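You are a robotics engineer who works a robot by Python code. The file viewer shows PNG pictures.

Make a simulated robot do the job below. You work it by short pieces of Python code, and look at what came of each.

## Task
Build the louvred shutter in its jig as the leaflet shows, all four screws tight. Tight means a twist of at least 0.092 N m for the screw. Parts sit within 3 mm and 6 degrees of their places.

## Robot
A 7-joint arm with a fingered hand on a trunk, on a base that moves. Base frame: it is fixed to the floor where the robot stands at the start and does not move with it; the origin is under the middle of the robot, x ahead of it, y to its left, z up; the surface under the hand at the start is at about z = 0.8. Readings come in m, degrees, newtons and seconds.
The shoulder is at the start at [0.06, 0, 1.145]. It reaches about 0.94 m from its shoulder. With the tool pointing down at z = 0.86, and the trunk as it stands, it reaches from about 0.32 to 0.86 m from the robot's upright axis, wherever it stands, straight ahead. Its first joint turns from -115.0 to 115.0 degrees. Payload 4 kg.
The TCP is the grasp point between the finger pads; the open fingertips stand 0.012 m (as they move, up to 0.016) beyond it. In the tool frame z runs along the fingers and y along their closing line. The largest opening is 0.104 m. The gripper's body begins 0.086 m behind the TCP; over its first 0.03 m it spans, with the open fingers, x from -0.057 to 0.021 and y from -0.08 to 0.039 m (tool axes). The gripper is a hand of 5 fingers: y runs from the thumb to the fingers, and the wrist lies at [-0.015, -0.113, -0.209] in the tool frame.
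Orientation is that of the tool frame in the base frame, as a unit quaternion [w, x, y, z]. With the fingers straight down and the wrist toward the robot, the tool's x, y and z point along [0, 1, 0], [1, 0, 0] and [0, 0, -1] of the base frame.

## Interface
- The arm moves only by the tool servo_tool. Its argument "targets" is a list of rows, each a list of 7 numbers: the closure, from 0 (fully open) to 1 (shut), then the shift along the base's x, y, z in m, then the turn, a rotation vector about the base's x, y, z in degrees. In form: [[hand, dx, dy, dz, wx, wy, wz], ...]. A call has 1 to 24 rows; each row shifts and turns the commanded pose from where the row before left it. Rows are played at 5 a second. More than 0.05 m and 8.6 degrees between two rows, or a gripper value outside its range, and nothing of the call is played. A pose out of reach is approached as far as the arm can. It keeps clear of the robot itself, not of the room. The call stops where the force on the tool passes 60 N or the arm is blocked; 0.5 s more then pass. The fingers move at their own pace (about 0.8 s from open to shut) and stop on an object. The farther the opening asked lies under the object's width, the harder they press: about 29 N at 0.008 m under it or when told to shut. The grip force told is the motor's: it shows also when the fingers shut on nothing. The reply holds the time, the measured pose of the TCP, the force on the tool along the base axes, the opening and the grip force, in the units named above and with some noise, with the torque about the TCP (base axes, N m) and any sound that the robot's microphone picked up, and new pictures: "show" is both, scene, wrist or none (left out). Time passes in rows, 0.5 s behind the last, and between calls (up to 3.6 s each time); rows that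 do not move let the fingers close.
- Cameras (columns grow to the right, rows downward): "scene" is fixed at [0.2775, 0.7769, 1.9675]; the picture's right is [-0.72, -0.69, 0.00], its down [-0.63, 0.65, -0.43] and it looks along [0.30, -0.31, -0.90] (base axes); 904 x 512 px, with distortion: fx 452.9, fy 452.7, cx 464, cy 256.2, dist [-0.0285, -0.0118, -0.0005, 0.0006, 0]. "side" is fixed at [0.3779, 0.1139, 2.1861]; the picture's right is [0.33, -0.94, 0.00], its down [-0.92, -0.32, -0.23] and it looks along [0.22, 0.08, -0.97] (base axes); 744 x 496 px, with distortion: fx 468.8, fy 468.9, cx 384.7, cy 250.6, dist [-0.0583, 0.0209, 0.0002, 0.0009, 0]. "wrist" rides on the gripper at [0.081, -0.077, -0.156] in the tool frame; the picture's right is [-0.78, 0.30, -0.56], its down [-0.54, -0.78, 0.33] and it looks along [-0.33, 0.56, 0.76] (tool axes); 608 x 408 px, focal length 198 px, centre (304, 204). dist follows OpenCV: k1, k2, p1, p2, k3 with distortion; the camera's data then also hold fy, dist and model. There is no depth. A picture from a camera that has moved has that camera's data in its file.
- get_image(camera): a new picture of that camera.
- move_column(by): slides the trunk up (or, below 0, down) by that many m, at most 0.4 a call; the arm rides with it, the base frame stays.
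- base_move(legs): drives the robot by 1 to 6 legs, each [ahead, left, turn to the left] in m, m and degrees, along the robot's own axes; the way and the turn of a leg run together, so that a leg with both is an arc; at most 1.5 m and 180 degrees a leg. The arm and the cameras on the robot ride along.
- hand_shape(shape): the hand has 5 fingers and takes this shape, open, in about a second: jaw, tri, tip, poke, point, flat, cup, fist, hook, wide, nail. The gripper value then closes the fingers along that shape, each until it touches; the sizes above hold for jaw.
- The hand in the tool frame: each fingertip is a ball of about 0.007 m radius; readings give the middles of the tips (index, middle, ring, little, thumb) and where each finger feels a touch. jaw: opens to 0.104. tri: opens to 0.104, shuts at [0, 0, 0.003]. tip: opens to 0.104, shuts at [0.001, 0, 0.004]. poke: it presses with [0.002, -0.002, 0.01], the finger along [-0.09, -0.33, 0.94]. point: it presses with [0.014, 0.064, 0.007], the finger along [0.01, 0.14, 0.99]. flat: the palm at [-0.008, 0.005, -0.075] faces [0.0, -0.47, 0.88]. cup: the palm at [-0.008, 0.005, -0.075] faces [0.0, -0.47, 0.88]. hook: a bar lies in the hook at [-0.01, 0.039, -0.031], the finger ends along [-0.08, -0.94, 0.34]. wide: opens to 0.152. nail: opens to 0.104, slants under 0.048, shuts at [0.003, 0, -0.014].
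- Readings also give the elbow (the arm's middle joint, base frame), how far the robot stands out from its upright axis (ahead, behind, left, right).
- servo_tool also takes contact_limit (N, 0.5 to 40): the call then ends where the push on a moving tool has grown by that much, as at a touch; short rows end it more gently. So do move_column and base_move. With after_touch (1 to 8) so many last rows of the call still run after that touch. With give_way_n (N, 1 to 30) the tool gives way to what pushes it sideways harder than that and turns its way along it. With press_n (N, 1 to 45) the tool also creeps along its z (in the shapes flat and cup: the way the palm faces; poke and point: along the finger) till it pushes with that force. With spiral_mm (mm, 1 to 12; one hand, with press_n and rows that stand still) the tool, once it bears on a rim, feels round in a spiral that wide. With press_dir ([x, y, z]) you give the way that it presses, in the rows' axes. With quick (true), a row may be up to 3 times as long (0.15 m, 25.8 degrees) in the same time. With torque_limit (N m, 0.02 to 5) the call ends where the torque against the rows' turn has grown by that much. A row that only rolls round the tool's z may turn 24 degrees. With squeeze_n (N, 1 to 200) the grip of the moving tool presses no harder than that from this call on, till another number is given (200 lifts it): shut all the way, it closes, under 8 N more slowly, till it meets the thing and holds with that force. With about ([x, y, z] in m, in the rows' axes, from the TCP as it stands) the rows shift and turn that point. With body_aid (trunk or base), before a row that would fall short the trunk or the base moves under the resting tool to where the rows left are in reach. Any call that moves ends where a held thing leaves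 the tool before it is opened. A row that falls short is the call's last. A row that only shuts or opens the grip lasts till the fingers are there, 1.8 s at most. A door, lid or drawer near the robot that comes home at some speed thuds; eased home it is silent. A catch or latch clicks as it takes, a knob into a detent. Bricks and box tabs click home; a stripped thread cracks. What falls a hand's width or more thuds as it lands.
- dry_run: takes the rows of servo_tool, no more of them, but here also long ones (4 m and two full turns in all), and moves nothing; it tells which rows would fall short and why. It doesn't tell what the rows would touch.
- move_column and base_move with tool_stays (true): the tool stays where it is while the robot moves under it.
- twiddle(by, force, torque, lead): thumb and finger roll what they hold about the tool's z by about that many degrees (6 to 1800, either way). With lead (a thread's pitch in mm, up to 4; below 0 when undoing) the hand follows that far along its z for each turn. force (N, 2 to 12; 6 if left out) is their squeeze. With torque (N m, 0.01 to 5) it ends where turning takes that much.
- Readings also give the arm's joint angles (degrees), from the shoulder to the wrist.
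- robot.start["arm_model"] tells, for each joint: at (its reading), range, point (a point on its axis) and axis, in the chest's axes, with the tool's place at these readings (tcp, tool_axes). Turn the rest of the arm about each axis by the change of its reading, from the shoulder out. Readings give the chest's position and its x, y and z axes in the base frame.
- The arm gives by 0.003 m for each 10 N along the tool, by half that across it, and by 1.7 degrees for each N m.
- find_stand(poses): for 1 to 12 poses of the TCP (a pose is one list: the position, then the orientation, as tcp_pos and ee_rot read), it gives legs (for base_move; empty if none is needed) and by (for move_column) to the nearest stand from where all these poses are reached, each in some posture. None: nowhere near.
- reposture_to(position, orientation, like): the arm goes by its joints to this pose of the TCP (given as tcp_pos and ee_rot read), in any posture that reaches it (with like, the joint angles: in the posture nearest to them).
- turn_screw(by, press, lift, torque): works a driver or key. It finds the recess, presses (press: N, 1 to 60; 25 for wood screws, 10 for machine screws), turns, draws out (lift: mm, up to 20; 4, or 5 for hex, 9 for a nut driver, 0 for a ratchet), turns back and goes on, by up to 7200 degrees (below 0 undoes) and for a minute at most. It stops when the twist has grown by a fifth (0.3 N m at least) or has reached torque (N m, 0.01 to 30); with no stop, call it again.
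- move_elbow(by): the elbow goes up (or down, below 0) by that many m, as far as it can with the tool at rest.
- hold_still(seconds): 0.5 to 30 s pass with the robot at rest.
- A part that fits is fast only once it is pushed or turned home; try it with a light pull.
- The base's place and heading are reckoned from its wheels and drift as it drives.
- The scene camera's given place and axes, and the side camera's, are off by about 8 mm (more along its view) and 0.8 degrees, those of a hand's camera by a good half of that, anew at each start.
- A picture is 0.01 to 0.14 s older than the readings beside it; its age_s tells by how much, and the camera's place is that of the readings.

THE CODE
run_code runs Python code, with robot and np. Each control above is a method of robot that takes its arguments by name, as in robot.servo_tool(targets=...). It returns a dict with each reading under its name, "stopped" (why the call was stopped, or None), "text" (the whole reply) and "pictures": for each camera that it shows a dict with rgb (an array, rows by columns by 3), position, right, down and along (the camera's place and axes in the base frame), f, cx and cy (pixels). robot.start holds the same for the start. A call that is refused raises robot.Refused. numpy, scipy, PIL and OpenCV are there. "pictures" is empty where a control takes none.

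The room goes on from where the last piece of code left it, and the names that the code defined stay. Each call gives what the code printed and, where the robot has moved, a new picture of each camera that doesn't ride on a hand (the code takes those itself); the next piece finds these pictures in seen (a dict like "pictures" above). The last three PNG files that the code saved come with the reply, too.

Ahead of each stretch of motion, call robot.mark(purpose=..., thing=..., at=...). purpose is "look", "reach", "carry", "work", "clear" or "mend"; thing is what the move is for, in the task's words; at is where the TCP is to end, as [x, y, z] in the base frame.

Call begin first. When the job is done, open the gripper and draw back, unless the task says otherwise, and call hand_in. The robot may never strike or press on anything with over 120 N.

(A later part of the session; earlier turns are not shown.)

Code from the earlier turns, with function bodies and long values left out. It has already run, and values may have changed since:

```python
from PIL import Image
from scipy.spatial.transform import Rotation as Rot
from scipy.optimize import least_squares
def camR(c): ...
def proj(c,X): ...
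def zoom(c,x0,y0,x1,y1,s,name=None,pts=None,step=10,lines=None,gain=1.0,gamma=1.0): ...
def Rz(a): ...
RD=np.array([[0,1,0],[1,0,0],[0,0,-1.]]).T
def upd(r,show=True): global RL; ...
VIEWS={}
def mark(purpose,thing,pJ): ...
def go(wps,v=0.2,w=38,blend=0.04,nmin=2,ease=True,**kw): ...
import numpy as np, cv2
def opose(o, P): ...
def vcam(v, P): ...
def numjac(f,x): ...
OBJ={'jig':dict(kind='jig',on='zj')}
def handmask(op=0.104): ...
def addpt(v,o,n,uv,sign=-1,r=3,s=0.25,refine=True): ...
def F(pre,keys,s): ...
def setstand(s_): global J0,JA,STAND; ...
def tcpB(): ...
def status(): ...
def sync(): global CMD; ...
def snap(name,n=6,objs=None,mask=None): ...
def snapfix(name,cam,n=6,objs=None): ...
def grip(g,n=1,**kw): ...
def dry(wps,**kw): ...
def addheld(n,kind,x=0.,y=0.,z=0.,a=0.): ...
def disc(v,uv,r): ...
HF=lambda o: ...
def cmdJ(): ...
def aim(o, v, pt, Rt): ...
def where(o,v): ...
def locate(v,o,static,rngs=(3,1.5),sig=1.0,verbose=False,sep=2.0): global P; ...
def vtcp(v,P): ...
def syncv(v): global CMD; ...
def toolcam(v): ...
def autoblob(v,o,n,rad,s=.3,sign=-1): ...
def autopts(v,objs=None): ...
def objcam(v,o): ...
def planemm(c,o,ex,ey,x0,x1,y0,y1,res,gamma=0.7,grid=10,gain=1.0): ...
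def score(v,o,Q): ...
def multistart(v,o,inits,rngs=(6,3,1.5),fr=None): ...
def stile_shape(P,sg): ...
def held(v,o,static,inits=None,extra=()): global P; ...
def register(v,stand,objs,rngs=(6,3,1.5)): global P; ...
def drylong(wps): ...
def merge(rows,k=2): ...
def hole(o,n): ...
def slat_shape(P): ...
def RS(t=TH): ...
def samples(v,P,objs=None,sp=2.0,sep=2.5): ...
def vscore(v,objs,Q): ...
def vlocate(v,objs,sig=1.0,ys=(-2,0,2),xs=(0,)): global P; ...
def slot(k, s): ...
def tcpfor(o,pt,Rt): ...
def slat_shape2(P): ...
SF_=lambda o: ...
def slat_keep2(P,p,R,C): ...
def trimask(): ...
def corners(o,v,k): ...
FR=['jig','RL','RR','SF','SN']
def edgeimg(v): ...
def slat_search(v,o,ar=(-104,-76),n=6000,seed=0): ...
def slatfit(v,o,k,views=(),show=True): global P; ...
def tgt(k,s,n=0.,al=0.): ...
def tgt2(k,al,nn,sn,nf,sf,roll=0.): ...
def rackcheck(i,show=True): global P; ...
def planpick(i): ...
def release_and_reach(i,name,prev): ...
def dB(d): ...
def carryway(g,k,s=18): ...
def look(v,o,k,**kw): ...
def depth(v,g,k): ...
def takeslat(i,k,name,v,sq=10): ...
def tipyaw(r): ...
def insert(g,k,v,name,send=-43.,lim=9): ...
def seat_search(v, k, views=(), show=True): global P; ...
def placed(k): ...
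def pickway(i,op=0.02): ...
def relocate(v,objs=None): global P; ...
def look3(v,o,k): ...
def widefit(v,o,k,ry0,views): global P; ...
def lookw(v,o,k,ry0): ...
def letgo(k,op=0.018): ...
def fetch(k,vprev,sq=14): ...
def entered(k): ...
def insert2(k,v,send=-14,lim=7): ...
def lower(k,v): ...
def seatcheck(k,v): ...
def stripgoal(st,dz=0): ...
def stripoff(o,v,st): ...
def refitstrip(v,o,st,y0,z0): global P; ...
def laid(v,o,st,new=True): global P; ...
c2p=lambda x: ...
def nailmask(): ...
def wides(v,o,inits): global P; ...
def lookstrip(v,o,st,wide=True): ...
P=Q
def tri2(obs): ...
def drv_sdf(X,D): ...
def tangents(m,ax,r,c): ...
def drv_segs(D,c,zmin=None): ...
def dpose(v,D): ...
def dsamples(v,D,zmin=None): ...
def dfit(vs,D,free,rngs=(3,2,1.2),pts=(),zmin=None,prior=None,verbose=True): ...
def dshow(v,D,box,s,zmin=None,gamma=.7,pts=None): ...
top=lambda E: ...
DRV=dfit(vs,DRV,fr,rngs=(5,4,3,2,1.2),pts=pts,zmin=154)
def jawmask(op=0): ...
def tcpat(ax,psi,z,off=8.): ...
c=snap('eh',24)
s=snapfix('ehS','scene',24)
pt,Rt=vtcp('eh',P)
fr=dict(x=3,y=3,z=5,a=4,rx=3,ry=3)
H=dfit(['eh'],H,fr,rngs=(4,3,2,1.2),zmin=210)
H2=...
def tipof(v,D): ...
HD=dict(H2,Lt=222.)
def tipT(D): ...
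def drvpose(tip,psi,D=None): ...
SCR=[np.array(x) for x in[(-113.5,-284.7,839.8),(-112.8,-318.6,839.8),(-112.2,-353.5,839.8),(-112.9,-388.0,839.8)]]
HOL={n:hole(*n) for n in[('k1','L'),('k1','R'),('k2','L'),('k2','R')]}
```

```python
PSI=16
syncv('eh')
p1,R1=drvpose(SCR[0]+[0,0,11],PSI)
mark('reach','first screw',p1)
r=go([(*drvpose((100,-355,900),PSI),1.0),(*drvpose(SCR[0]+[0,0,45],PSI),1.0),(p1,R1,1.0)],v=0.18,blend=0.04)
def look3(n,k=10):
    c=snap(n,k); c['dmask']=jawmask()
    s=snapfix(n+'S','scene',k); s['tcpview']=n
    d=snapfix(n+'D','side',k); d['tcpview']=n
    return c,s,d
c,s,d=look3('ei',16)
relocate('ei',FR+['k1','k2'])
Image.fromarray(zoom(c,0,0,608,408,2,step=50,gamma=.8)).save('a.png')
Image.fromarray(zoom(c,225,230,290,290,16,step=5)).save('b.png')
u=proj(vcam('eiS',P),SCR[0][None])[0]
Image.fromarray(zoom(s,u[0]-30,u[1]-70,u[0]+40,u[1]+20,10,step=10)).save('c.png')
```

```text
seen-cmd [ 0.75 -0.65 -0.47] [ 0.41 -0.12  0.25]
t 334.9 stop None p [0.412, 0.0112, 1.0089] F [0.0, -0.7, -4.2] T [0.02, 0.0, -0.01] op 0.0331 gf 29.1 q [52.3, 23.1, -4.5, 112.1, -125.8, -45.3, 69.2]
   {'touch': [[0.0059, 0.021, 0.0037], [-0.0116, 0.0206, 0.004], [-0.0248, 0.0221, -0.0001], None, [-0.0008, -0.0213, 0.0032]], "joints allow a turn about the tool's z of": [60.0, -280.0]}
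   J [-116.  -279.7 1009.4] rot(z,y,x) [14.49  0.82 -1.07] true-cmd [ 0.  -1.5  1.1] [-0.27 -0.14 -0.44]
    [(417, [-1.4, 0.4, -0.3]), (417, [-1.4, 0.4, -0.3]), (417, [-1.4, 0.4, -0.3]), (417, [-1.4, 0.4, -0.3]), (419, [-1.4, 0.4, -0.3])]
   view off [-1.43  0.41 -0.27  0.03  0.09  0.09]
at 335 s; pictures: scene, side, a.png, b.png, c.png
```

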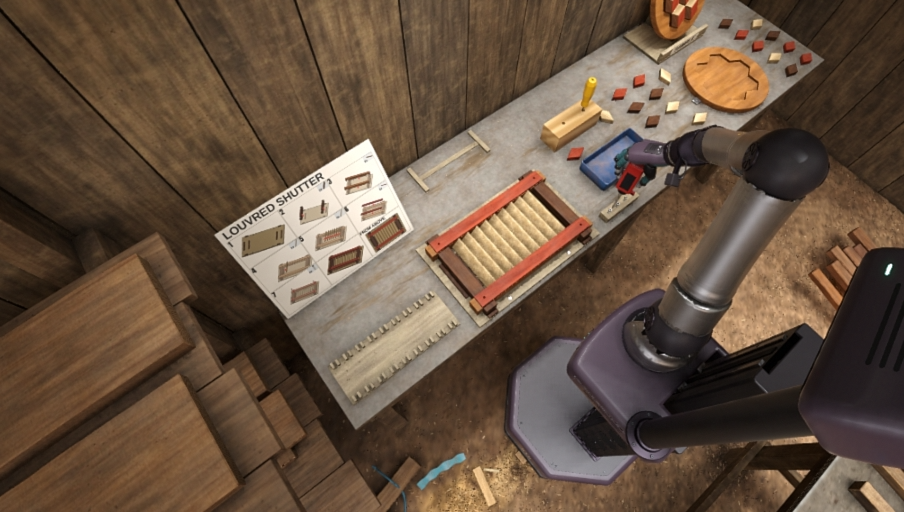

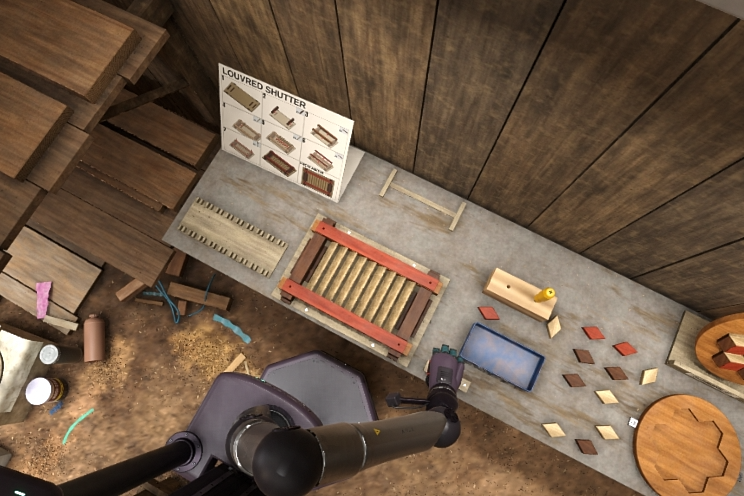

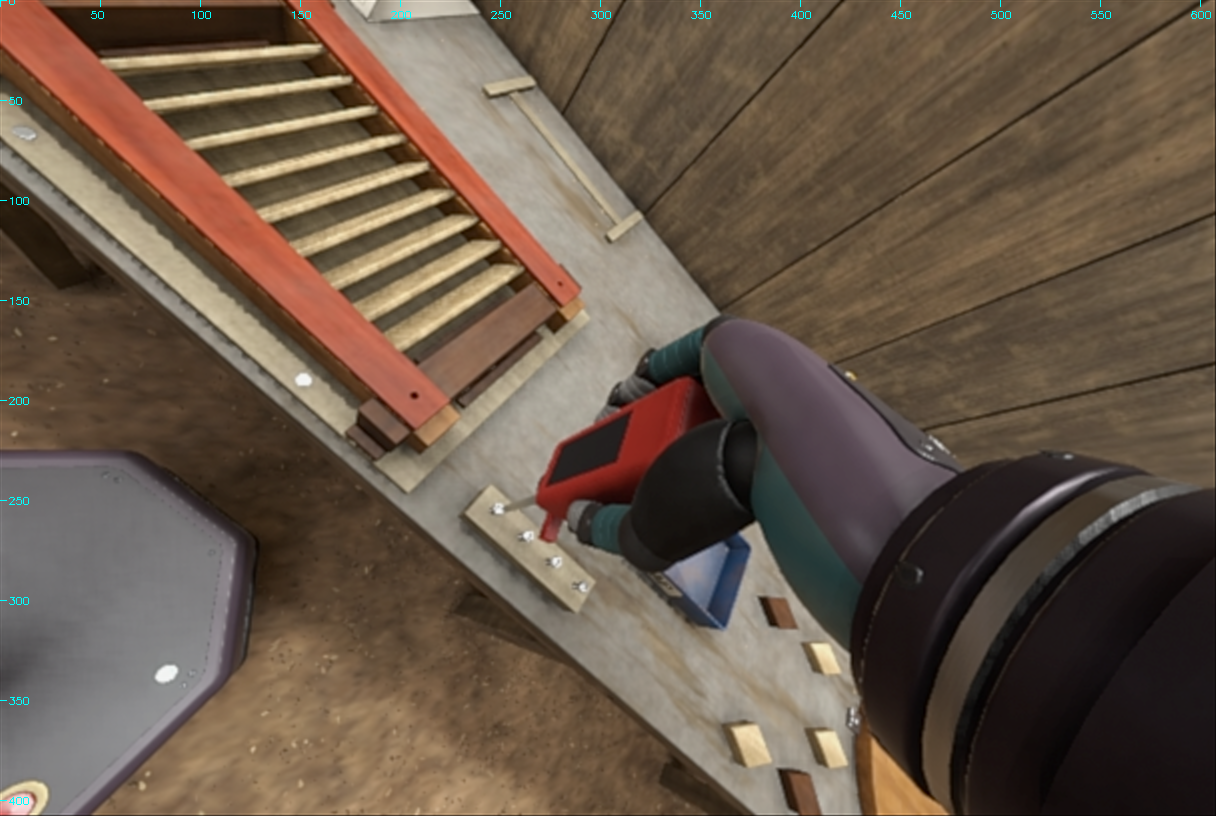

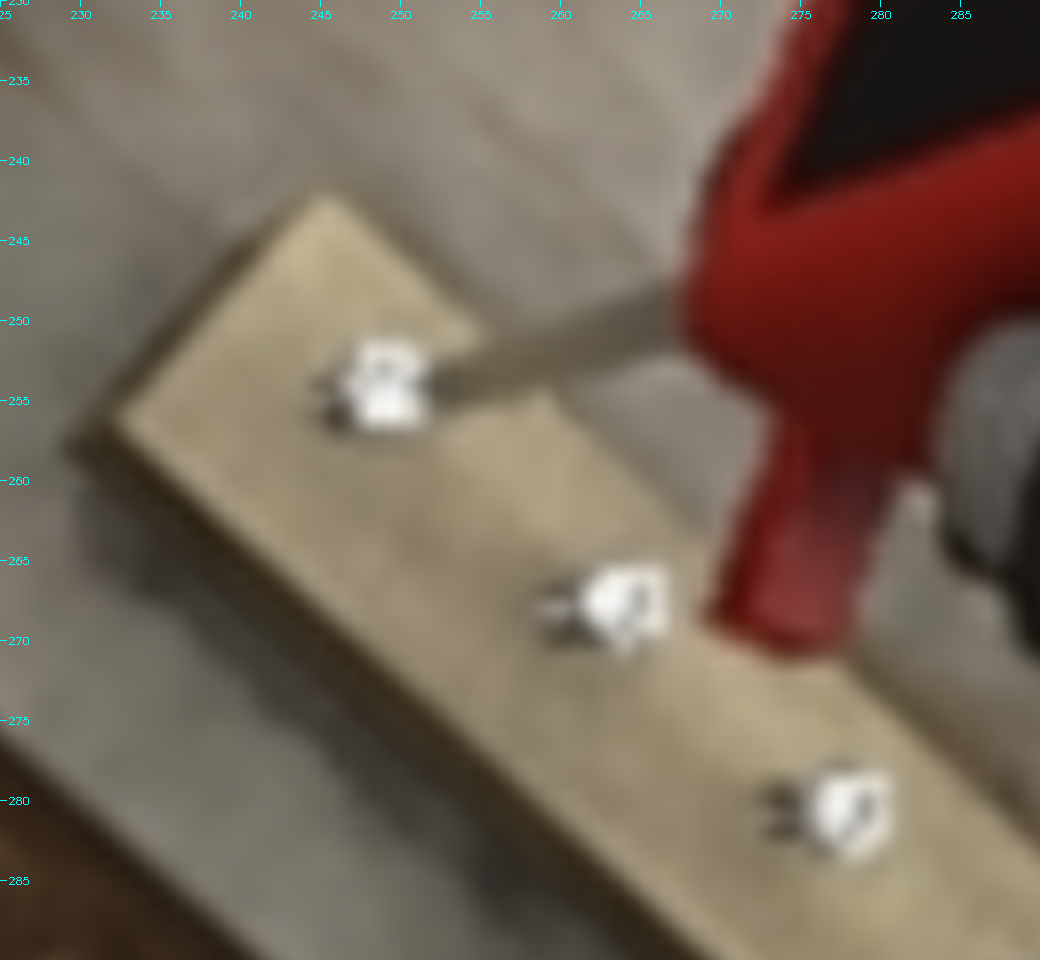

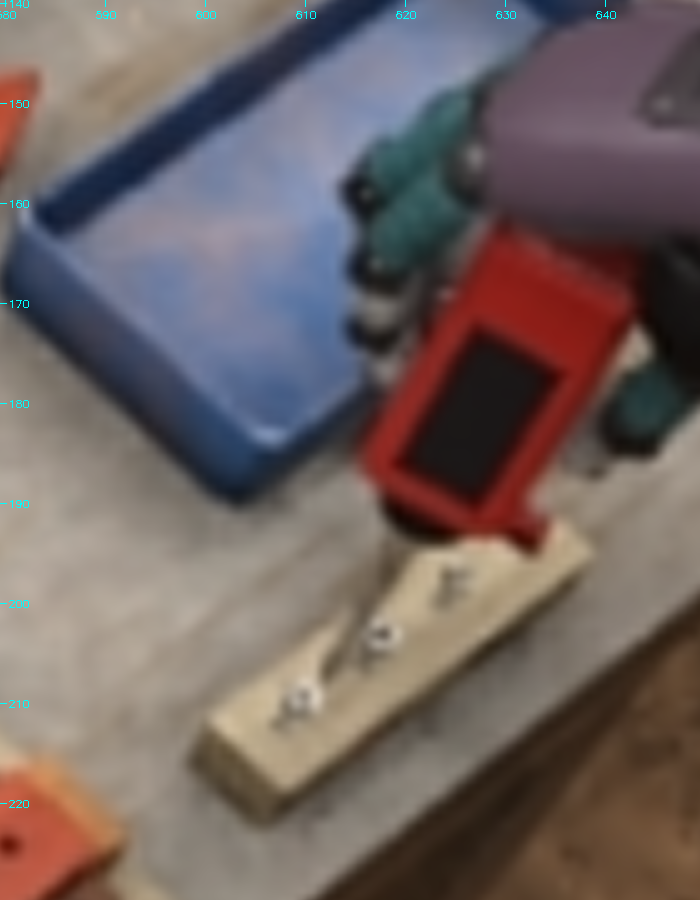

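```python
H3=dfit(['eh','ehS','ei','eiS'],HD,dict(fr,Lt=10),rngs=(2,1.2,1.2),zmin=210,pts=[('eh',lambda E:[0,0,-E['Lt']],np.array((251.0,254.8)),.7),('ehS',lambda E:[0,0,-E['Lt']],np.array((563.6,118.0)),.7)])
H4=dfit(['ei','eiS'],HD,dict(fr),rngs=(2,1.2,1.2),zmin=210)
for D_ in (HD,H3,H4): print(tipof('ei',D_),tipT(D_)[0])
cw=vcam('ei',P); cs=vcam('eiS',P)
print(proj(cw,np.array(SCR)),proj(cs,np.array(SCR)))
for a,b in [((248.9,254.1),(609.6,209.7)),((264.0,267.7),(617.3,203.3)),((278.1,280.7),(624.9,197.2))]: print(tri2([('ei',a),('eiS',b)]))
Image.fromarray(dshow('ei',H3,(235,235,290,290),18,zmin=215,gamma=1,pts=proj(cw,np.array([tipof('ei',H3)]+SCR)))).save('a.png')
Image.fromarray(dshow('eiS',H3,(595,180,640,225),22,zmin=215,gamma=1,pts=proj(cs,np.array([tipof('ei',H3)]+SCR)))).save('b.png')
```

```text
{'eh': (119, 0.34), 'ehS': (104, 0.24), 'ei': (117, 0.33), 'eiS': (91, 0.28)}
x=-0.01(0.13)  y=-8.19(0.11)  z=64.06(0.16)  a=1.32(0.12)  rx=0.75(0.05)  ry=-0.93(0.06)  Lt=222.19(2.07)
{'ei': (116, 0.23), 'eiS': (94, 0.27)}
x=0.11(0.17)  y=-8.66(0.14)  z=63.62(0.22)  a=1.47(0.15)  rx=0.86(0.06)  ry=-0.86(0.08)
[-114.96501308 -286.21657539  851.47722857] [ -5.46370069   3.88616618 157.49828106]
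[-115.40264934 -286.06903131  850.89879019] [ -5.20290687   3.51129432 158.08081294]
[-115.55380846 -286.16749383  850.65196148] [ -5.25678865   3.34517531 158.33175035]
[[249.11374684 254.09526855]
 [264.00874743 267.20069638]
 [278.65298826 280.18090013]
 [292.14178706 293.1436622 ]] [[609.47501747 209.65188748]
 [617.3154639  203.31149316]
 [625.28868914 196.91296304]
 [633.3653783  190.97989137]]
(array([-114.03, -284.25,  840.73]), array([-0.,  0., -0., -0.]))
(array([-112.72, -319.71,  837.96]), array([ 0.06, -0.04,  0.05,  0.12]))
(array([-111.61, -355.44,  834.43]), array([ 0.1 , -0.06,  0.07,  0.2 ]))
at 335 s; pictures: a.png, b.png
```

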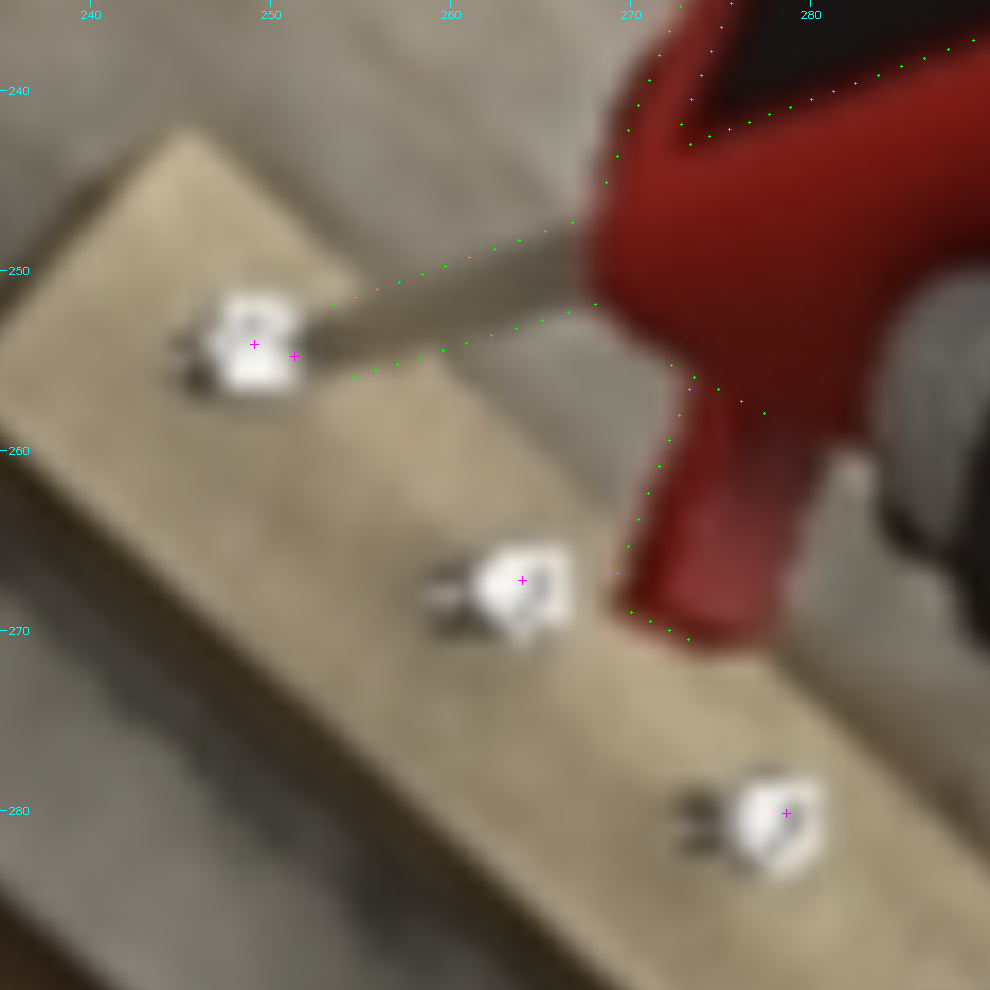

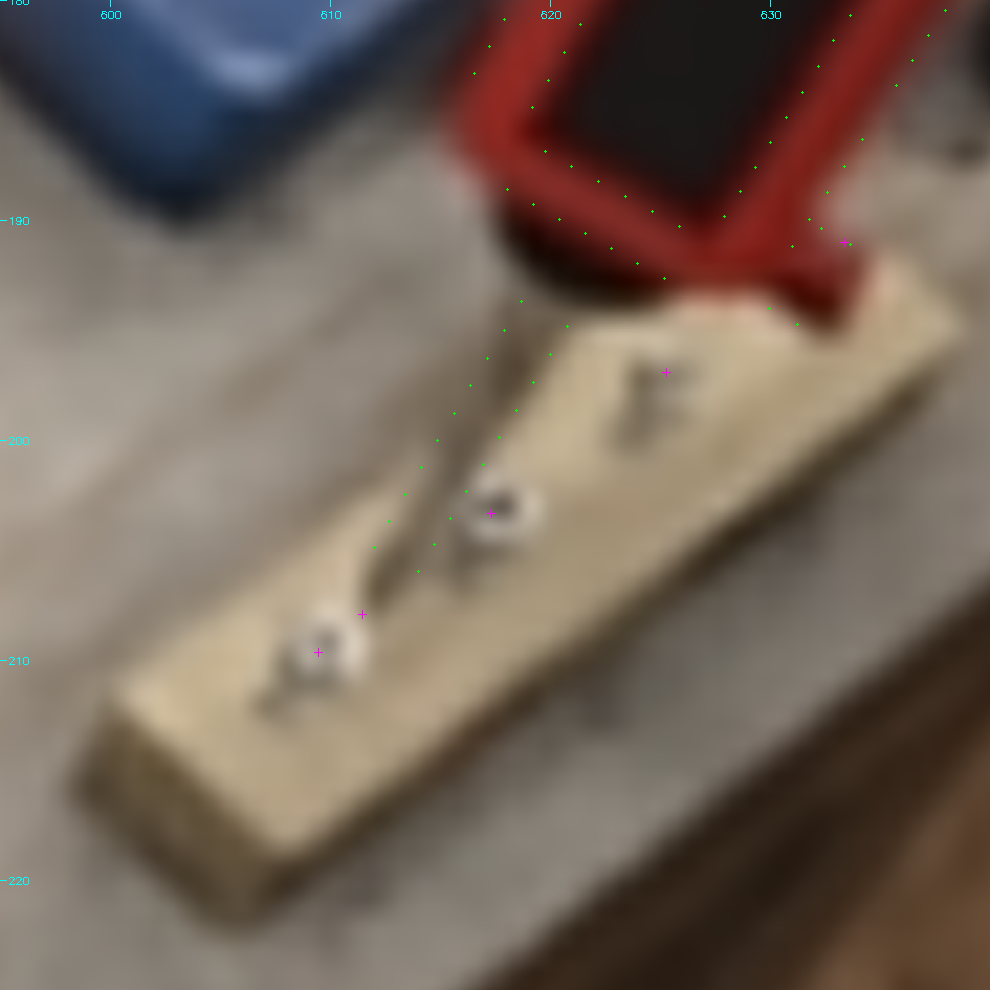

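```python
HD=dict(H3)
def aimtip(v,D,tip,psi=None):
    p,R=dpose(v,D); t=p+R@[0,0,-D['Lt']]; ptc,_=vtcp(v,P); pc,Rc=cmdJ()
    z=R[:,2]; ax=np.cross(z,[0,0,1]); dR=Rot.from_rotvec(ax/ max(np.linalg.norm(ax),1e-9)*np.arcsin(np.linalg.norm(ax))).as_matrix()
    print('   tip now',np.round(t,1),'shift',np.round(np.array(tip)-t,1),'upright by',np.round(np.degrees(Rot.from_matrix(dR).as_rotvec()),2))
    return pc+(np.array(tip)+dR@(ptc-t)-ptc)/1000, dR@Rc
SCR[0]=np.array([-113.7,-284.6,839.8])
p,R=aimtip('ei',HD,SCR[0]+[0,0,5.5])
mark('reach','first screw',p)
r=go([(p,R,1.0)],v=0.05)
c,s,d=look3('ej',12); relocate('ej',FR+['k1','k2']); print(tipof('ej',HD))
cw=vcam('ej',P); cs=vcam('ejS',P)
Image.fromarray(np.hstack([dshow('ej',HD,(235,240,270,275),18,zmin=215,gamma=1,pts=proj(cw,np.array([tipof('ej',HD)]+SCR))),dshow('ejS',HD,(595,190,630,225),18,zmin=215,gamma=1,pts=proj(cs,np.array([tipof('ej',HD)]+SCR)))])).save('a.png')
```

```text
tip now [-115.4 -286.1  850.9] shift [ 1.7  1.5 -5.6] upright by [ 0.07 -0.22  0.  ]
t 335.8 stop None p [0.4127, 0.0111, 1.0047] F [-0.2, 0.0, -3.5] T [0.0, -0.01, -0.02] op 0.033 gf 28.2 q [52.3, 23.7, -4.3, 112.3, -125.1, -44.6, 68.4]
   {'touch': [[0.0045, 0.0212, 0.004], [-0.0121, 0.0223, 0.0045], [-0.0247, 0.0219, 0.0001], None, [-0.0008, -0.0214, 0.0025]], "joints allow a turn about the tool's z of": [50.0, -280.0]}
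   J [-115.4 -278.8 1004.8] rot(z,y,x) [14.54  0.87 -1.25] true-cmd [-0.4 -1.9  2.1] [-0.52  0.13 -0.39]
    [(460, [-1.1, 0.8, -0.0]), (460, [-1.1, 0.8, -0.0]), (460, [-1.0, 0.8, -0.0]), (461, [-1.0, 0.8, -0.0]), (461, [-1.1, 0.8, -0.0])]
   view off [-1.05  0.75 -0.02  0.11  0.08  0.02]
[-114.53110174 -285.03450061  846.50382501]
at 336 s; pictures: scene, side, a.png
```

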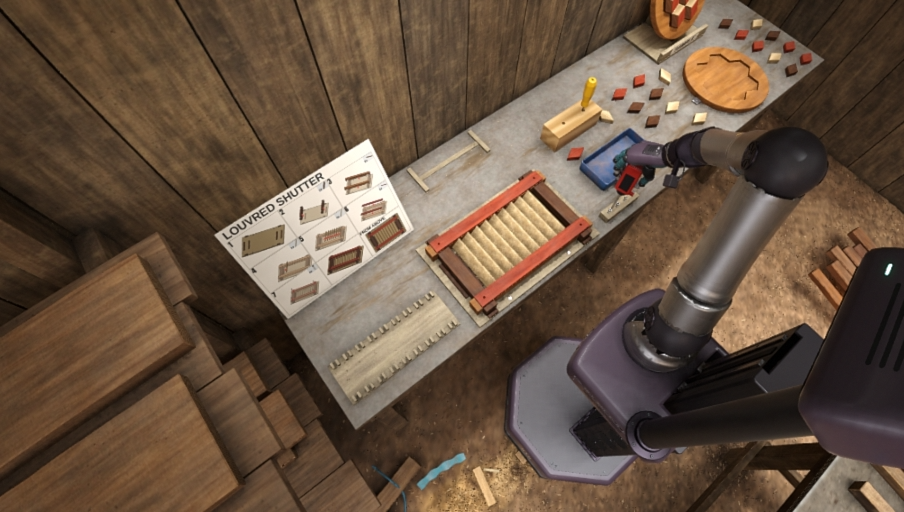

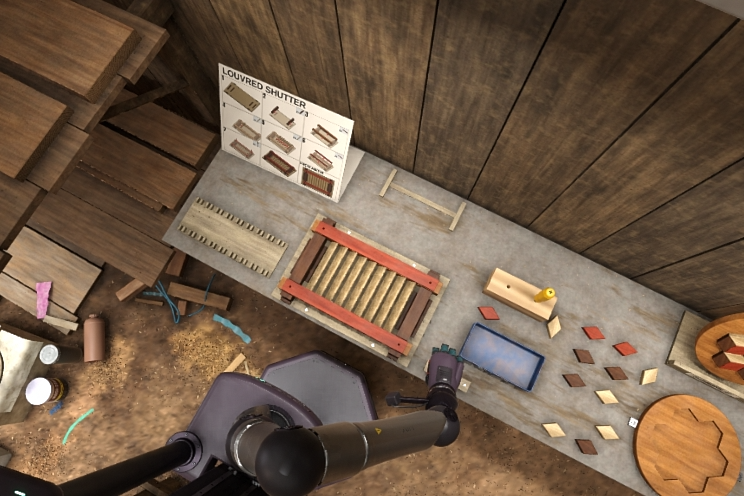

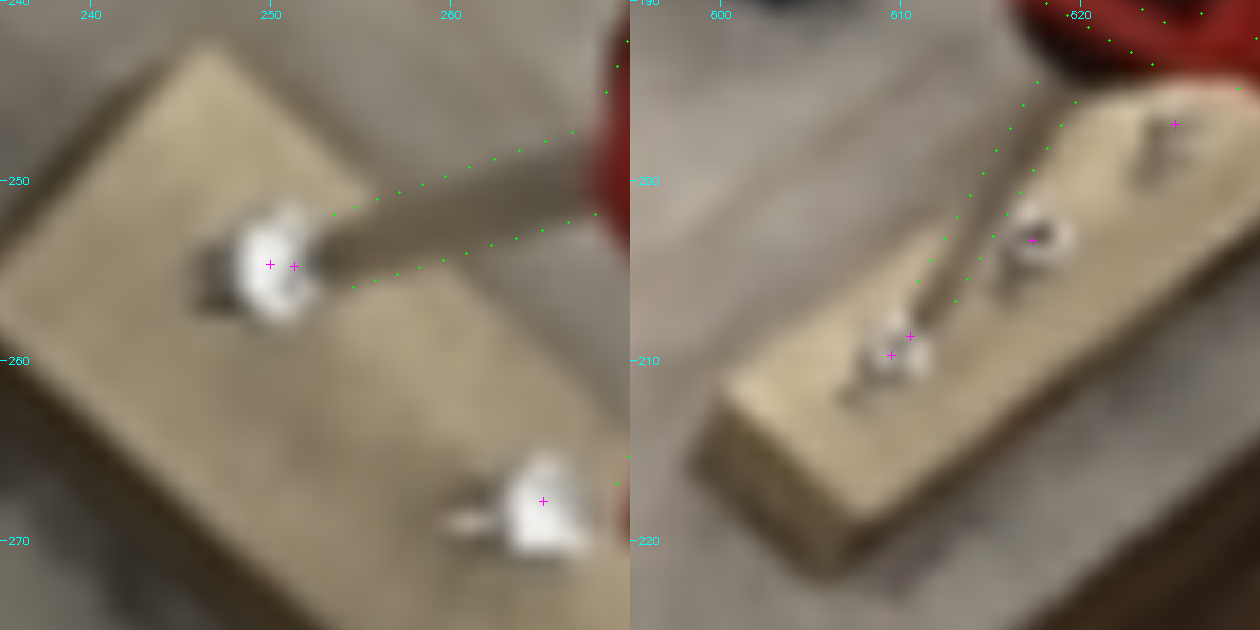

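```python
mark('work','first screw',cmdJ()[0]+[0,0,0.012])
r=upd(robot.turn_screw(by=360,press=6,lift=20)); print(r['text']); status()
c,s,d=look3('ek',12); relocate('ek',FR+['k1','k2']); print(tipof('ek',HD))
def both(v,D=None,pts=(),s=14,name='a.png',hw=25):
    D=D or HD; t=tipof(v,D); cw=vcam(v,P); cs=vcam(v+'S',P); X=np.array([t]+list(pts)); ims=[]
    for vv,cc in((v,cw),(v+'S',cs)):
        u=np.round(proj(cc,t[None])[0]); ims.append(dshow(vv,D,(u[0]-hw,u[1]-hw,u[0]+hw,u[1]+hw),s,zmin=215,gamma=1,pts=proj(cc,X)))
    Image.fromarray(np.hstack(ims)).save(name)
both('ek',pts=SCR)
```

```text
t 388.4 stop nothing hangs on the bit p [0.4176, 0.0085, 1.0351] F [0.1, -0.2, -3.5] T [0.02, 0.02, 0.02] op 0.033 gf 29.2 q [47.6, 21.3, -9.0, 109.0, -129.1, -49.4, 75.7]
   {'mean force': [-0.09, 0.09, -3.31], 'touch': [[0.006, 0.0218, 0.0035], [-0.0111, 0.0222, 0.0037], [-0.0235, 0.0211, 0.0002], None, [0.0018, -0.0204, 0.0029]], 'turned': 0.0}
time: 388.4
tcp_pos: [0.4176, 0.0085, 1.0351]
ee_rot: [-0.012, 0.66, 0.751, -0.01]
ft_force: [0.1, -0.2, -3.5]
mean force: [-0.09, 0.09, -3.31]
torque: [0.02, 0.02, 0.02]
opening: 0.033
grasp_force: 29.2
shape: jaw
fingertips: [[0.0066, 0.0254, 0.0041], [-0.011, 0.0258, 0.0032], [-0.0276, 0.0254, 0.0002], [-0.0427, 0.0229, -0.0125], [0.0013, -0.0253, 0.0034]]
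touch: [[0.006, 0.0218, 0.0035], [-0.0111, 0.0222, 0.0037], [-0.0235, 0.0211, 0.0002], -, [0.0018, -0.0204, 0.0029]]
joint angles: [47.6, 21.3, -9.0, 109.0, -129.1, -49.4, 75.7]
elbow: [0.2047, 0.2252, 1.474]
trunk travel left (down, up): [-0.727, 0.263]
robot x, y, heading: [0.0746, 0.3339, -7.2]
stands out: [0.452, 0.276, 0.276, 0.371]
chest position: [0.0715, 0.335, 1.1472]
chest axes: [[0.9919, -0.1268, -0.001], [0.1268, 0.9919, 0.0004], [0.0009, -0.0006, 1.0]]
turned: 0.0
stopped: nothing hangs on the bit
   J [-109.8 -280.4 1035.3] rot(z,y,x) [14.53  1.95 -0.19] true-cmd [ 5.1 -3.5 32.7] [ 0.54  1.22 -0.41]
    [(477, [-0.3, 0.9, -1.4]), (477, [-0.3, 0.9, -1.4]), (477, [-0.3, 0.9, -1.4]), (477, [-0.3, 0.9, -1.4]), (476, [-0.2, 0.9, -1.4])]
   view off [-0.27  0.92 -1.37 -0.04  0.02  0.08]
[-110.80689397 -284.24840555  875.85814813]
at 388 s; pictures: scene, side, a.png
```

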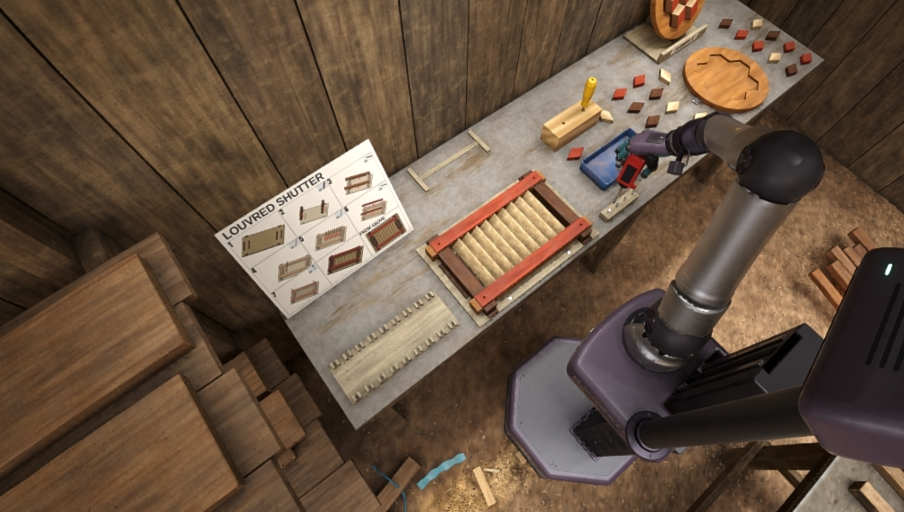

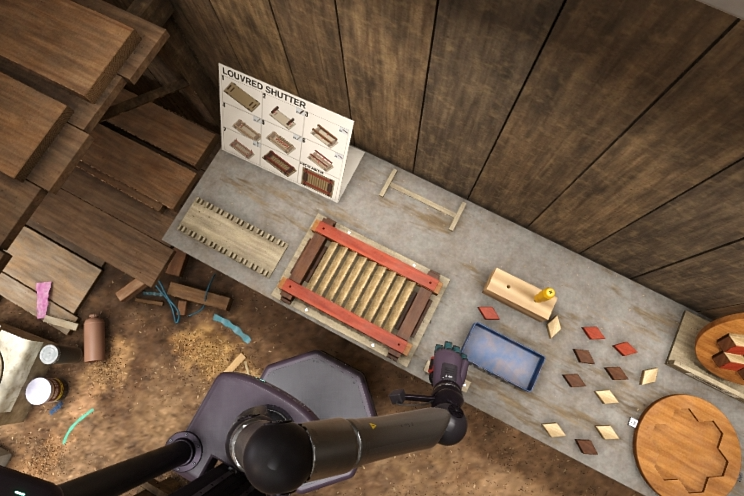

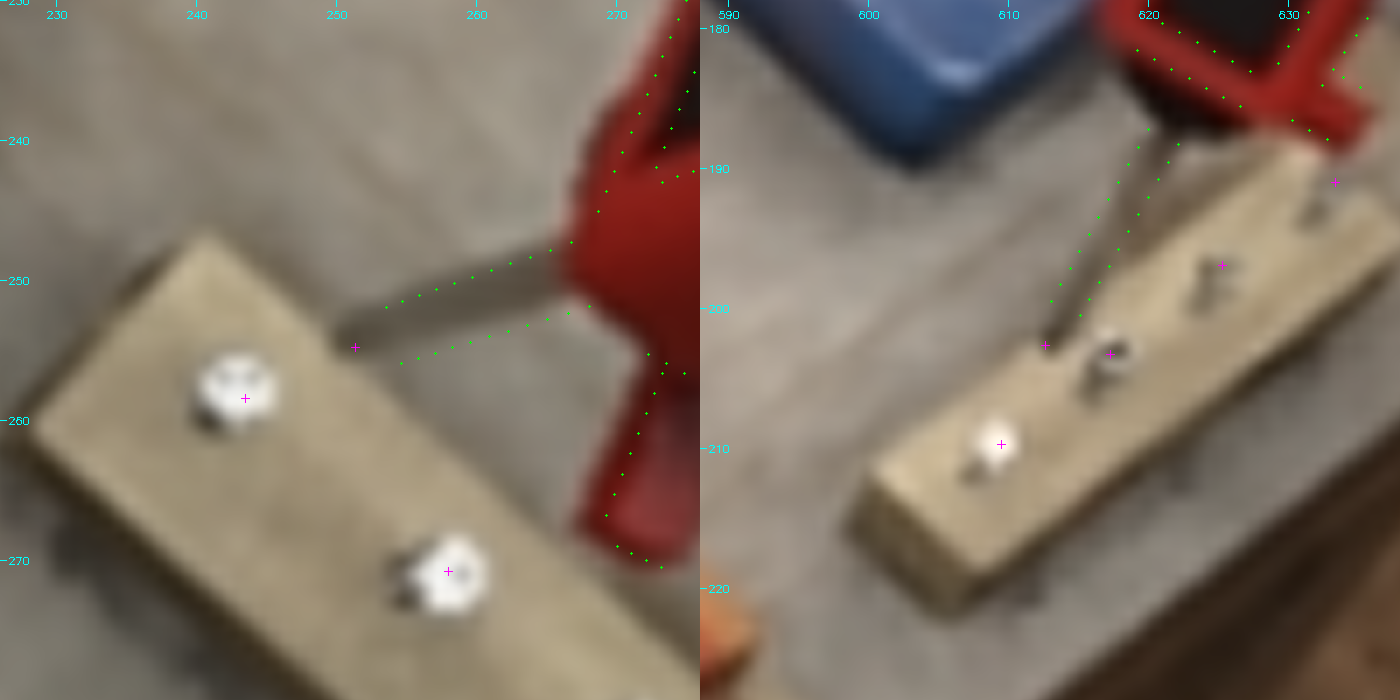

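```python
c,s,d=look3('ek',30)
H5=dfit(['ek','ekS'],HD,dict(fr),rngs=(3,2,1.2,1.2),zmin=210)
print(tipof('ek',H5),tipT(H5))
cw=vcam('ek',P); cs=vcam('ekS',P)
Image.fromarray(dshow('ek',H5,(225,175,375,295),7,zmin=215,gamma=.9,pts=proj(cw,np.array([tipof('ek',H5)]+SCR)))).save('a.png')
Image.fromarray(dshow('ekS',H5,(595,140,665,225),12,zmin=215,gamma=.9,pts=proj(cs,np.array([tipof('ek',H5)]+SCR)))).save('b.png')
Image.fromarray(zoom(c,230,240,295,305,16,step=5)).save('c.png')
```

```text
{'ek': (115, 0.25), 'ekS': (97, 0.23)}
x=0.66(0.17)  y=-7.93(0.14)  z=63.88(0.22)  a=-0.41(0.16)  rx=1.41(0.06)  ry=-0.47(0.07)
[-112.46756603 -281.86039668  875.75286517] (array([ -2.47395942,   2.51077653, 158.23349725]), array([[-0.00710447,  0.99967294, -0.02456705],
       [ 0.99994131,  0.00690114, -0.00835157],
       [-0.0081793 , -0.02462494, -0.9996633 ]]))
at 388 s; pictures: a.png, b.png, c.png
```

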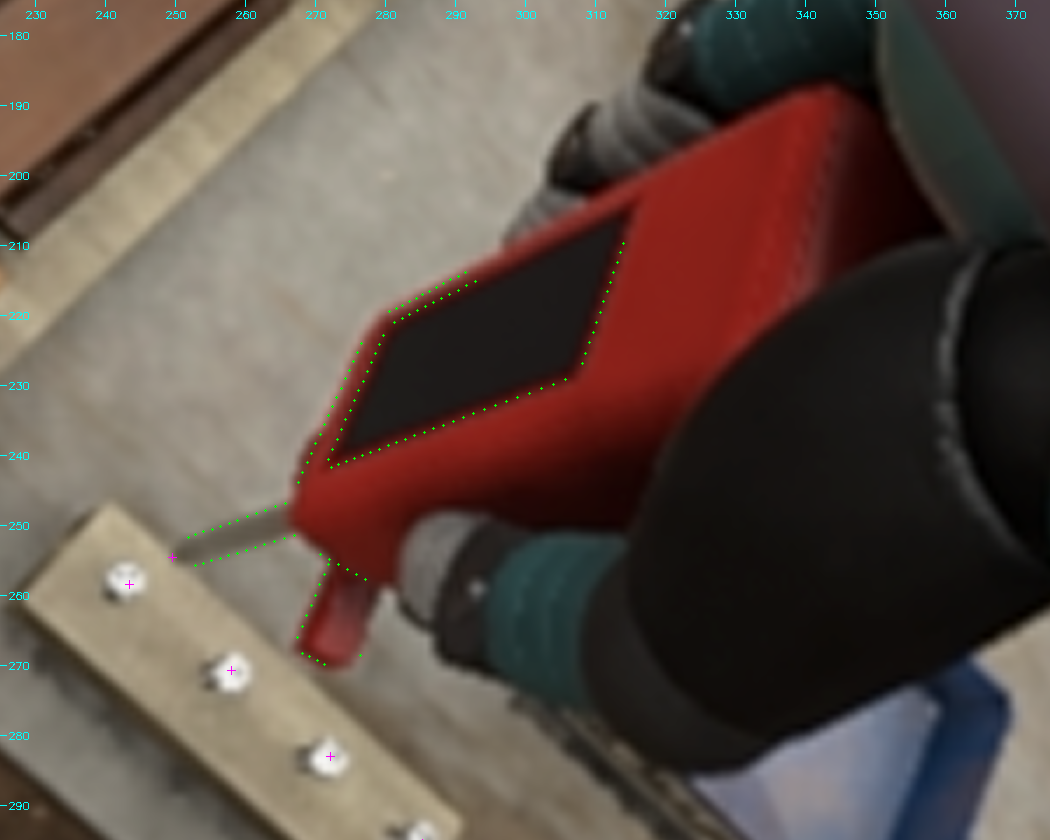

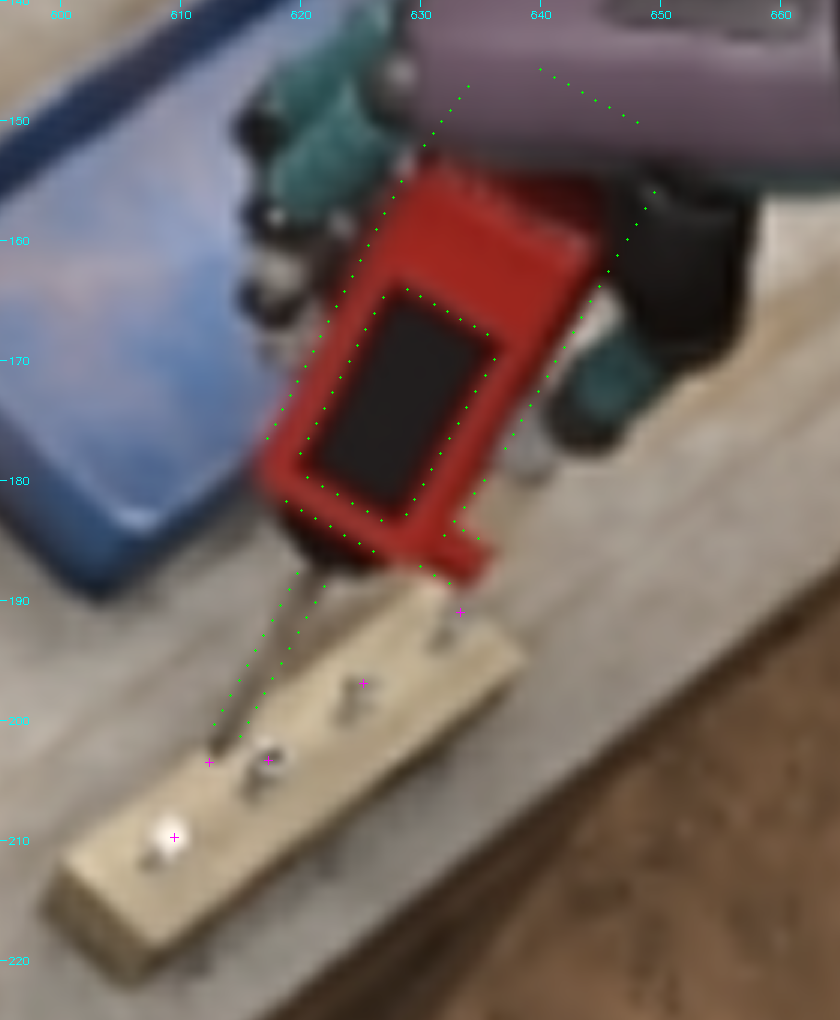

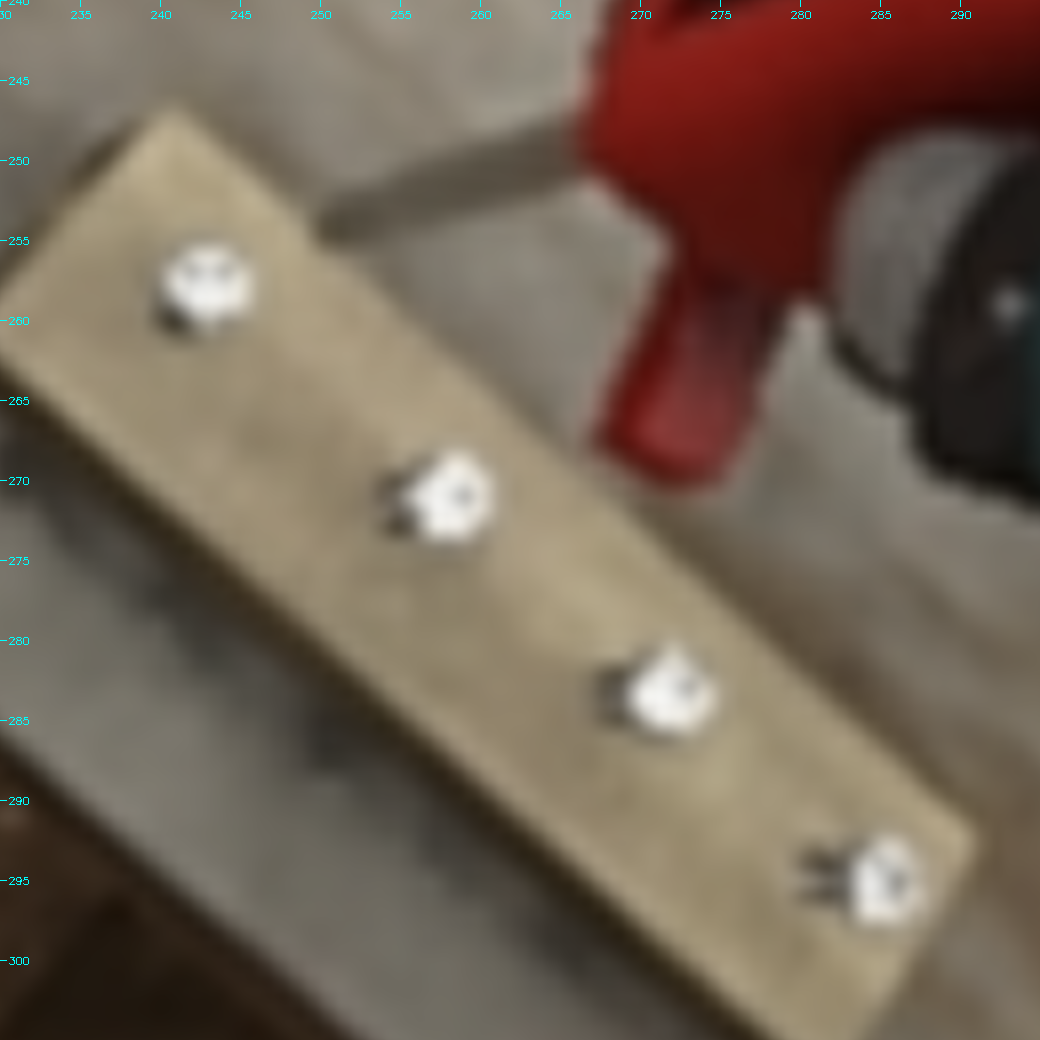

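```python
L=[]
for v,c in VIEWS.items():
    if c.get('cam') in('S','D'): continue
    try: cc=vcam(v,P)
    except Exception as e: continue
    q=(SCR[1]-cc['position'])@camR(cc).T
    if q[2]<20: continue
    u=proj(cc,SCR[1][None])[0]
    if 5<u[0]<603 and 5<u[1]<403 and (c.get('mask') is None or c['mask'][int(u[1]),int(u[0])]==0): L.append((round(q[2]),round(np.linalg.norm(q)),v,u.round()))
L.sort(key=lambda x:x[0]); print(L[:14])
ims=[]
for _,_,v,u in L[:6]:
    cc=vcam(v,P); U=proj(cc,np.array(SCR)); m=U.mean(0); ims.append(zoom(VIEWS[v],m[0]-50,m[1]-50,m[0]+50,m[1]+50,5,step=20))
Image.fromarray(np.vstack([np.hstack([i[:499,:499] for i in ims[:3]]),np.hstack([i[:499,:499] for i in ims[3:6]])])).save('a.png')
```

```text
[(328, 351, 'ej', array([265., 268.])), (332, 355, 'ei', array([264., 267.])), (349, 377, 'ek', array([258., 271.])), (480, 565, '0', array([369., 308.]))]
Traceback (most recent call last):
  File "code163", line 14, in <module>
    Image.fromarray(np.vstack([np.hstack([i[:499,:499] for i in ims[:3]]),np.hstack([i[:499,:499] for i in ims[3:6]])])).save('a.png')
                    ~~~~~~~~~^^^^^^^^^^^^^^^^^^^^^^^^^^^^^^^^^^^^^^^^^^^^^^^^^^^^^^^^^^^^^^^^^^^^^^^^^^^^^^^^^^^^^^^^^^
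ValueError: all the input array dimensions except for the concatenation axis must match exactly, but along dimension 1, the array at index 0 has size 1497 and the array at index 1 has size 499
at 388 s; pictures: none, as the robot has not moved
```

```python
def headuv(v,X,r=5.0,sign=1):
    c=VIEWS[v]; u=proj(vcam(v,P),np.array(X)[None])[0]; f=c['f32']
    g=f[...,2]  # blue channel: bright steel against yellow wood
    s=8; M=np.float32([[1/s,0,u[0]-8],[0,1/s,u[1]-8]]); G=cv2.warpAffine(g,M,(16*s+1,16*s+1),flags=cv2.INTER_CUBIC|cv2.WARP_INVERSE_MAP)
    yy,xx=np.mgrid[:16*s+1,:16*s+1]/s-8; rr=np.hypot(xx,yy); bg=np.median(G[(rr>r)&(rr<r+2)]); hi=np.percentile(G[rr<r],92)
    m=((G>bg+.3*(hi-bg))&(rr<r)).astype(np.uint8); cn,_=cv2.findContours(m,cv2.RETR_EXTERNAL,cv2.CHAIN_APPROX_NONE); h=cv2.convexHull(max(cn,key=cv2.contourArea)); mm=cv2.moments(h)
    return u-8+np.array([mm['m10'],mm['m01']])/mm['m00']/s, 2*np.sqrt(mm['m00']/np.pi)/s
def onz(v,uv,z):
    c=vcam(v,P); s=least_squares(lambda x:proj(c,np.array([[x[0],x[1],z]]))[0]-uv,[0.,-300]); return np.r_[s.x,z]
for v in('ei','ej','ek'):
    for i in range(4):
        uv,dm=headuv(v,SCR[i]); print(v,i,np.round(uv,2),round(dm,2),np.round(onz(v,uv,838.5),2))
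for v in('S1','ehS','eiS','ekS'):
    for i in range(2):
        uv,dm=headuv(v,SCR[i],3.2); print(v,i,np.round(uv,2),round(dm,2),np.round(onz(v,uv,838.5),2))
print({k:round(x,2) for k,x in P.items() if k.startswith('blk')}, OBJ['blk'])
```

```text
ei 0 [249.26 253.74] 5.81 [-112.51 -284.76  838.5 ]
ei 1 [264.78 267.89] 6.45 [-112.36 -320.8   838.5 ]
ei 2 [278.56 280.7 ] 5.93 [-112.54 -354.4   838.5 ]
ei 3 [292.1  293.65] 5.28 [-113.19 -389.1   838.5 ]
ej 0 [250.5  254.34] 5.56 [-112.38 -285.12  838.5 ]
ej 1 [265.71 268.34] 5.95 [-112.38 -320.25  838.5 ]
ej 2 [280.18 281.53] 5.69 [-112.23 -354.97  838.5 ]
ej 3 [293.91 294.14] 5.69 [-112.21 -389.4   838.5 ]
ek 0 [243.32 257.61] 5.41 [-112.5  -283.62  838.5 ]
ek 1 [258.47 270.95] 5.55 [-112.14 -319.86  838.5 ]
ek 2 [272.21 283.25] 5.37 [-112.06 -354.24  838.5 ]
ek 3 [285.69 295.17] 5.81 [-111.77 -389.08  838.5 ]
S1 0 [610.97 209.22] 4.13 [-114.91 -290.09  838.5 ]
S1 1 [618.73 202.06] 3.51 [-112.15 -325.95  838.5 ]
ehS 0 [610.24 208.75] 3.81 [-112.5  -289.55  838.5 ]
ehS 1 [617.1  202.49] 5.04 [-110.18 -321.06  838.5 ]
eiS 0 [609.1  208.95] 5.06 [-110.89 -286.4   838.5 ]
eiS 1 [618.38 202.59] 3.99 [-112.74 -323.82  838.5 ]
ekS 0 [609.04 209.37] 3.57 [-111.79 -285.26  838.5 ]
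ekS 1 [617.23 202.65] 5.12 [-110.81 -320.95  838.5 ]
{'blk.x': -112.0, 'blk.y': -337.0, 'blk.a': 0.0, 'blk.z': 0.0} {'kind': 'block', 'on': 'zt'}
at 388 s; pictures: none, as the robot has not moved
```

```python
HD=dict(H5)
syncv('ek')
SCR=[np.array(x) for x in[(-112.7,-283.5,839.8),(-112.5,-320.0,839.8),(-112.5,-354.3,839.8),(-112.5,-389.0,839.8)]]
p,R=aimtip('ek',HD,SCR[0]+[0,0,5])
mark('mend','first screw',p)
r=go([(p,R,1.0)],v=0.08)
c,s,d=look3('el',16); relocate('el',FR+['k1','k2']); print(tipof('el',HD))
H6=dfit(['el','elS'],HD,dict(fr),rngs=(2,1.2,1.2),zmin=210); print(tipof('el',H6))
for i in range(4):
    uv,dm=headuv('el',SCR[i]); print(i,np.round(uv,2),round(dm,2),np.round(onz('el',uv,838.5),2))
both('el',pts=SCR,s=20,hw=17)
```

```text
seen-cmd [ 4.88 -2.54 31.3 ] [ 0.5   1.24 -0.33]
   tip now [-112.5 -281.9  875.8] shift [ -0.2  -1.6 -31. ] upright by [-1.25 -1.86  0.  ]
t 389.6 stop None p [0.4145, 0.0105, 1.0035] F [0.3, -0.1, -3.0] T [-0.01, 0.0, 0.01] op 0.0329 gf 29.0 q [49.6, 23.7, -7.5, 112.7, -122.7, -45.2, 66.2]
   {'touch': [[0.0058, 0.0226, 0.0041], [-0.0104, 0.0227, 0.0049], [-0.0246, 0.022, -0.0002], None, [0.0021, -0.0202, 0.0026]], "joints allow a turn about the tool's z of": [60.0, -280.0]}
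   J [-113.9 -277.1 1004.2] rot(z,y,x) [14.6  0.3 -1.5] true-cmd [1.5 0.6 1.3] [-0.01  0.19  0.01]
    [(451, [-1.3, -0.7, 0.2]), (450, [-1.3, -0.7, 0.3]), (451, [-1.3, -0.7, 0.3]), (451, [-1.3, -0.7, 0.3]), (450, [-1.3, -0.7, 0.3])]
   view off [-1.28 -0.71  0.25  0.06  0.08  0.01]
[-113.40098063 -283.32360271  846.09204847]
{'el': (117, 0.27), 'elS': (93, 0.28)}
x=0.81(0.17)  y=-8.07(0.14)  z=63.60(0.23)  a=-0.41(0.16)  rx=1.44(0.06)  ry=-0.48(0.07)
[-113.20614789 -283.3044893   845.81229871]
0 [248.   254.76] 5.32 [-112.79 -283.05  838.5 ]
1 [264.4  269.25] 6.2 [-112.03 -320.05  838.5 ]
2 [278.67 282.81] 5.63 [-112.51 -354.71  838.5 ]
3 [292.3  295.81] 6.36 [-113.05 -389.19  838.5 ]
at 390 s; pictures: scene, side, a.png
```

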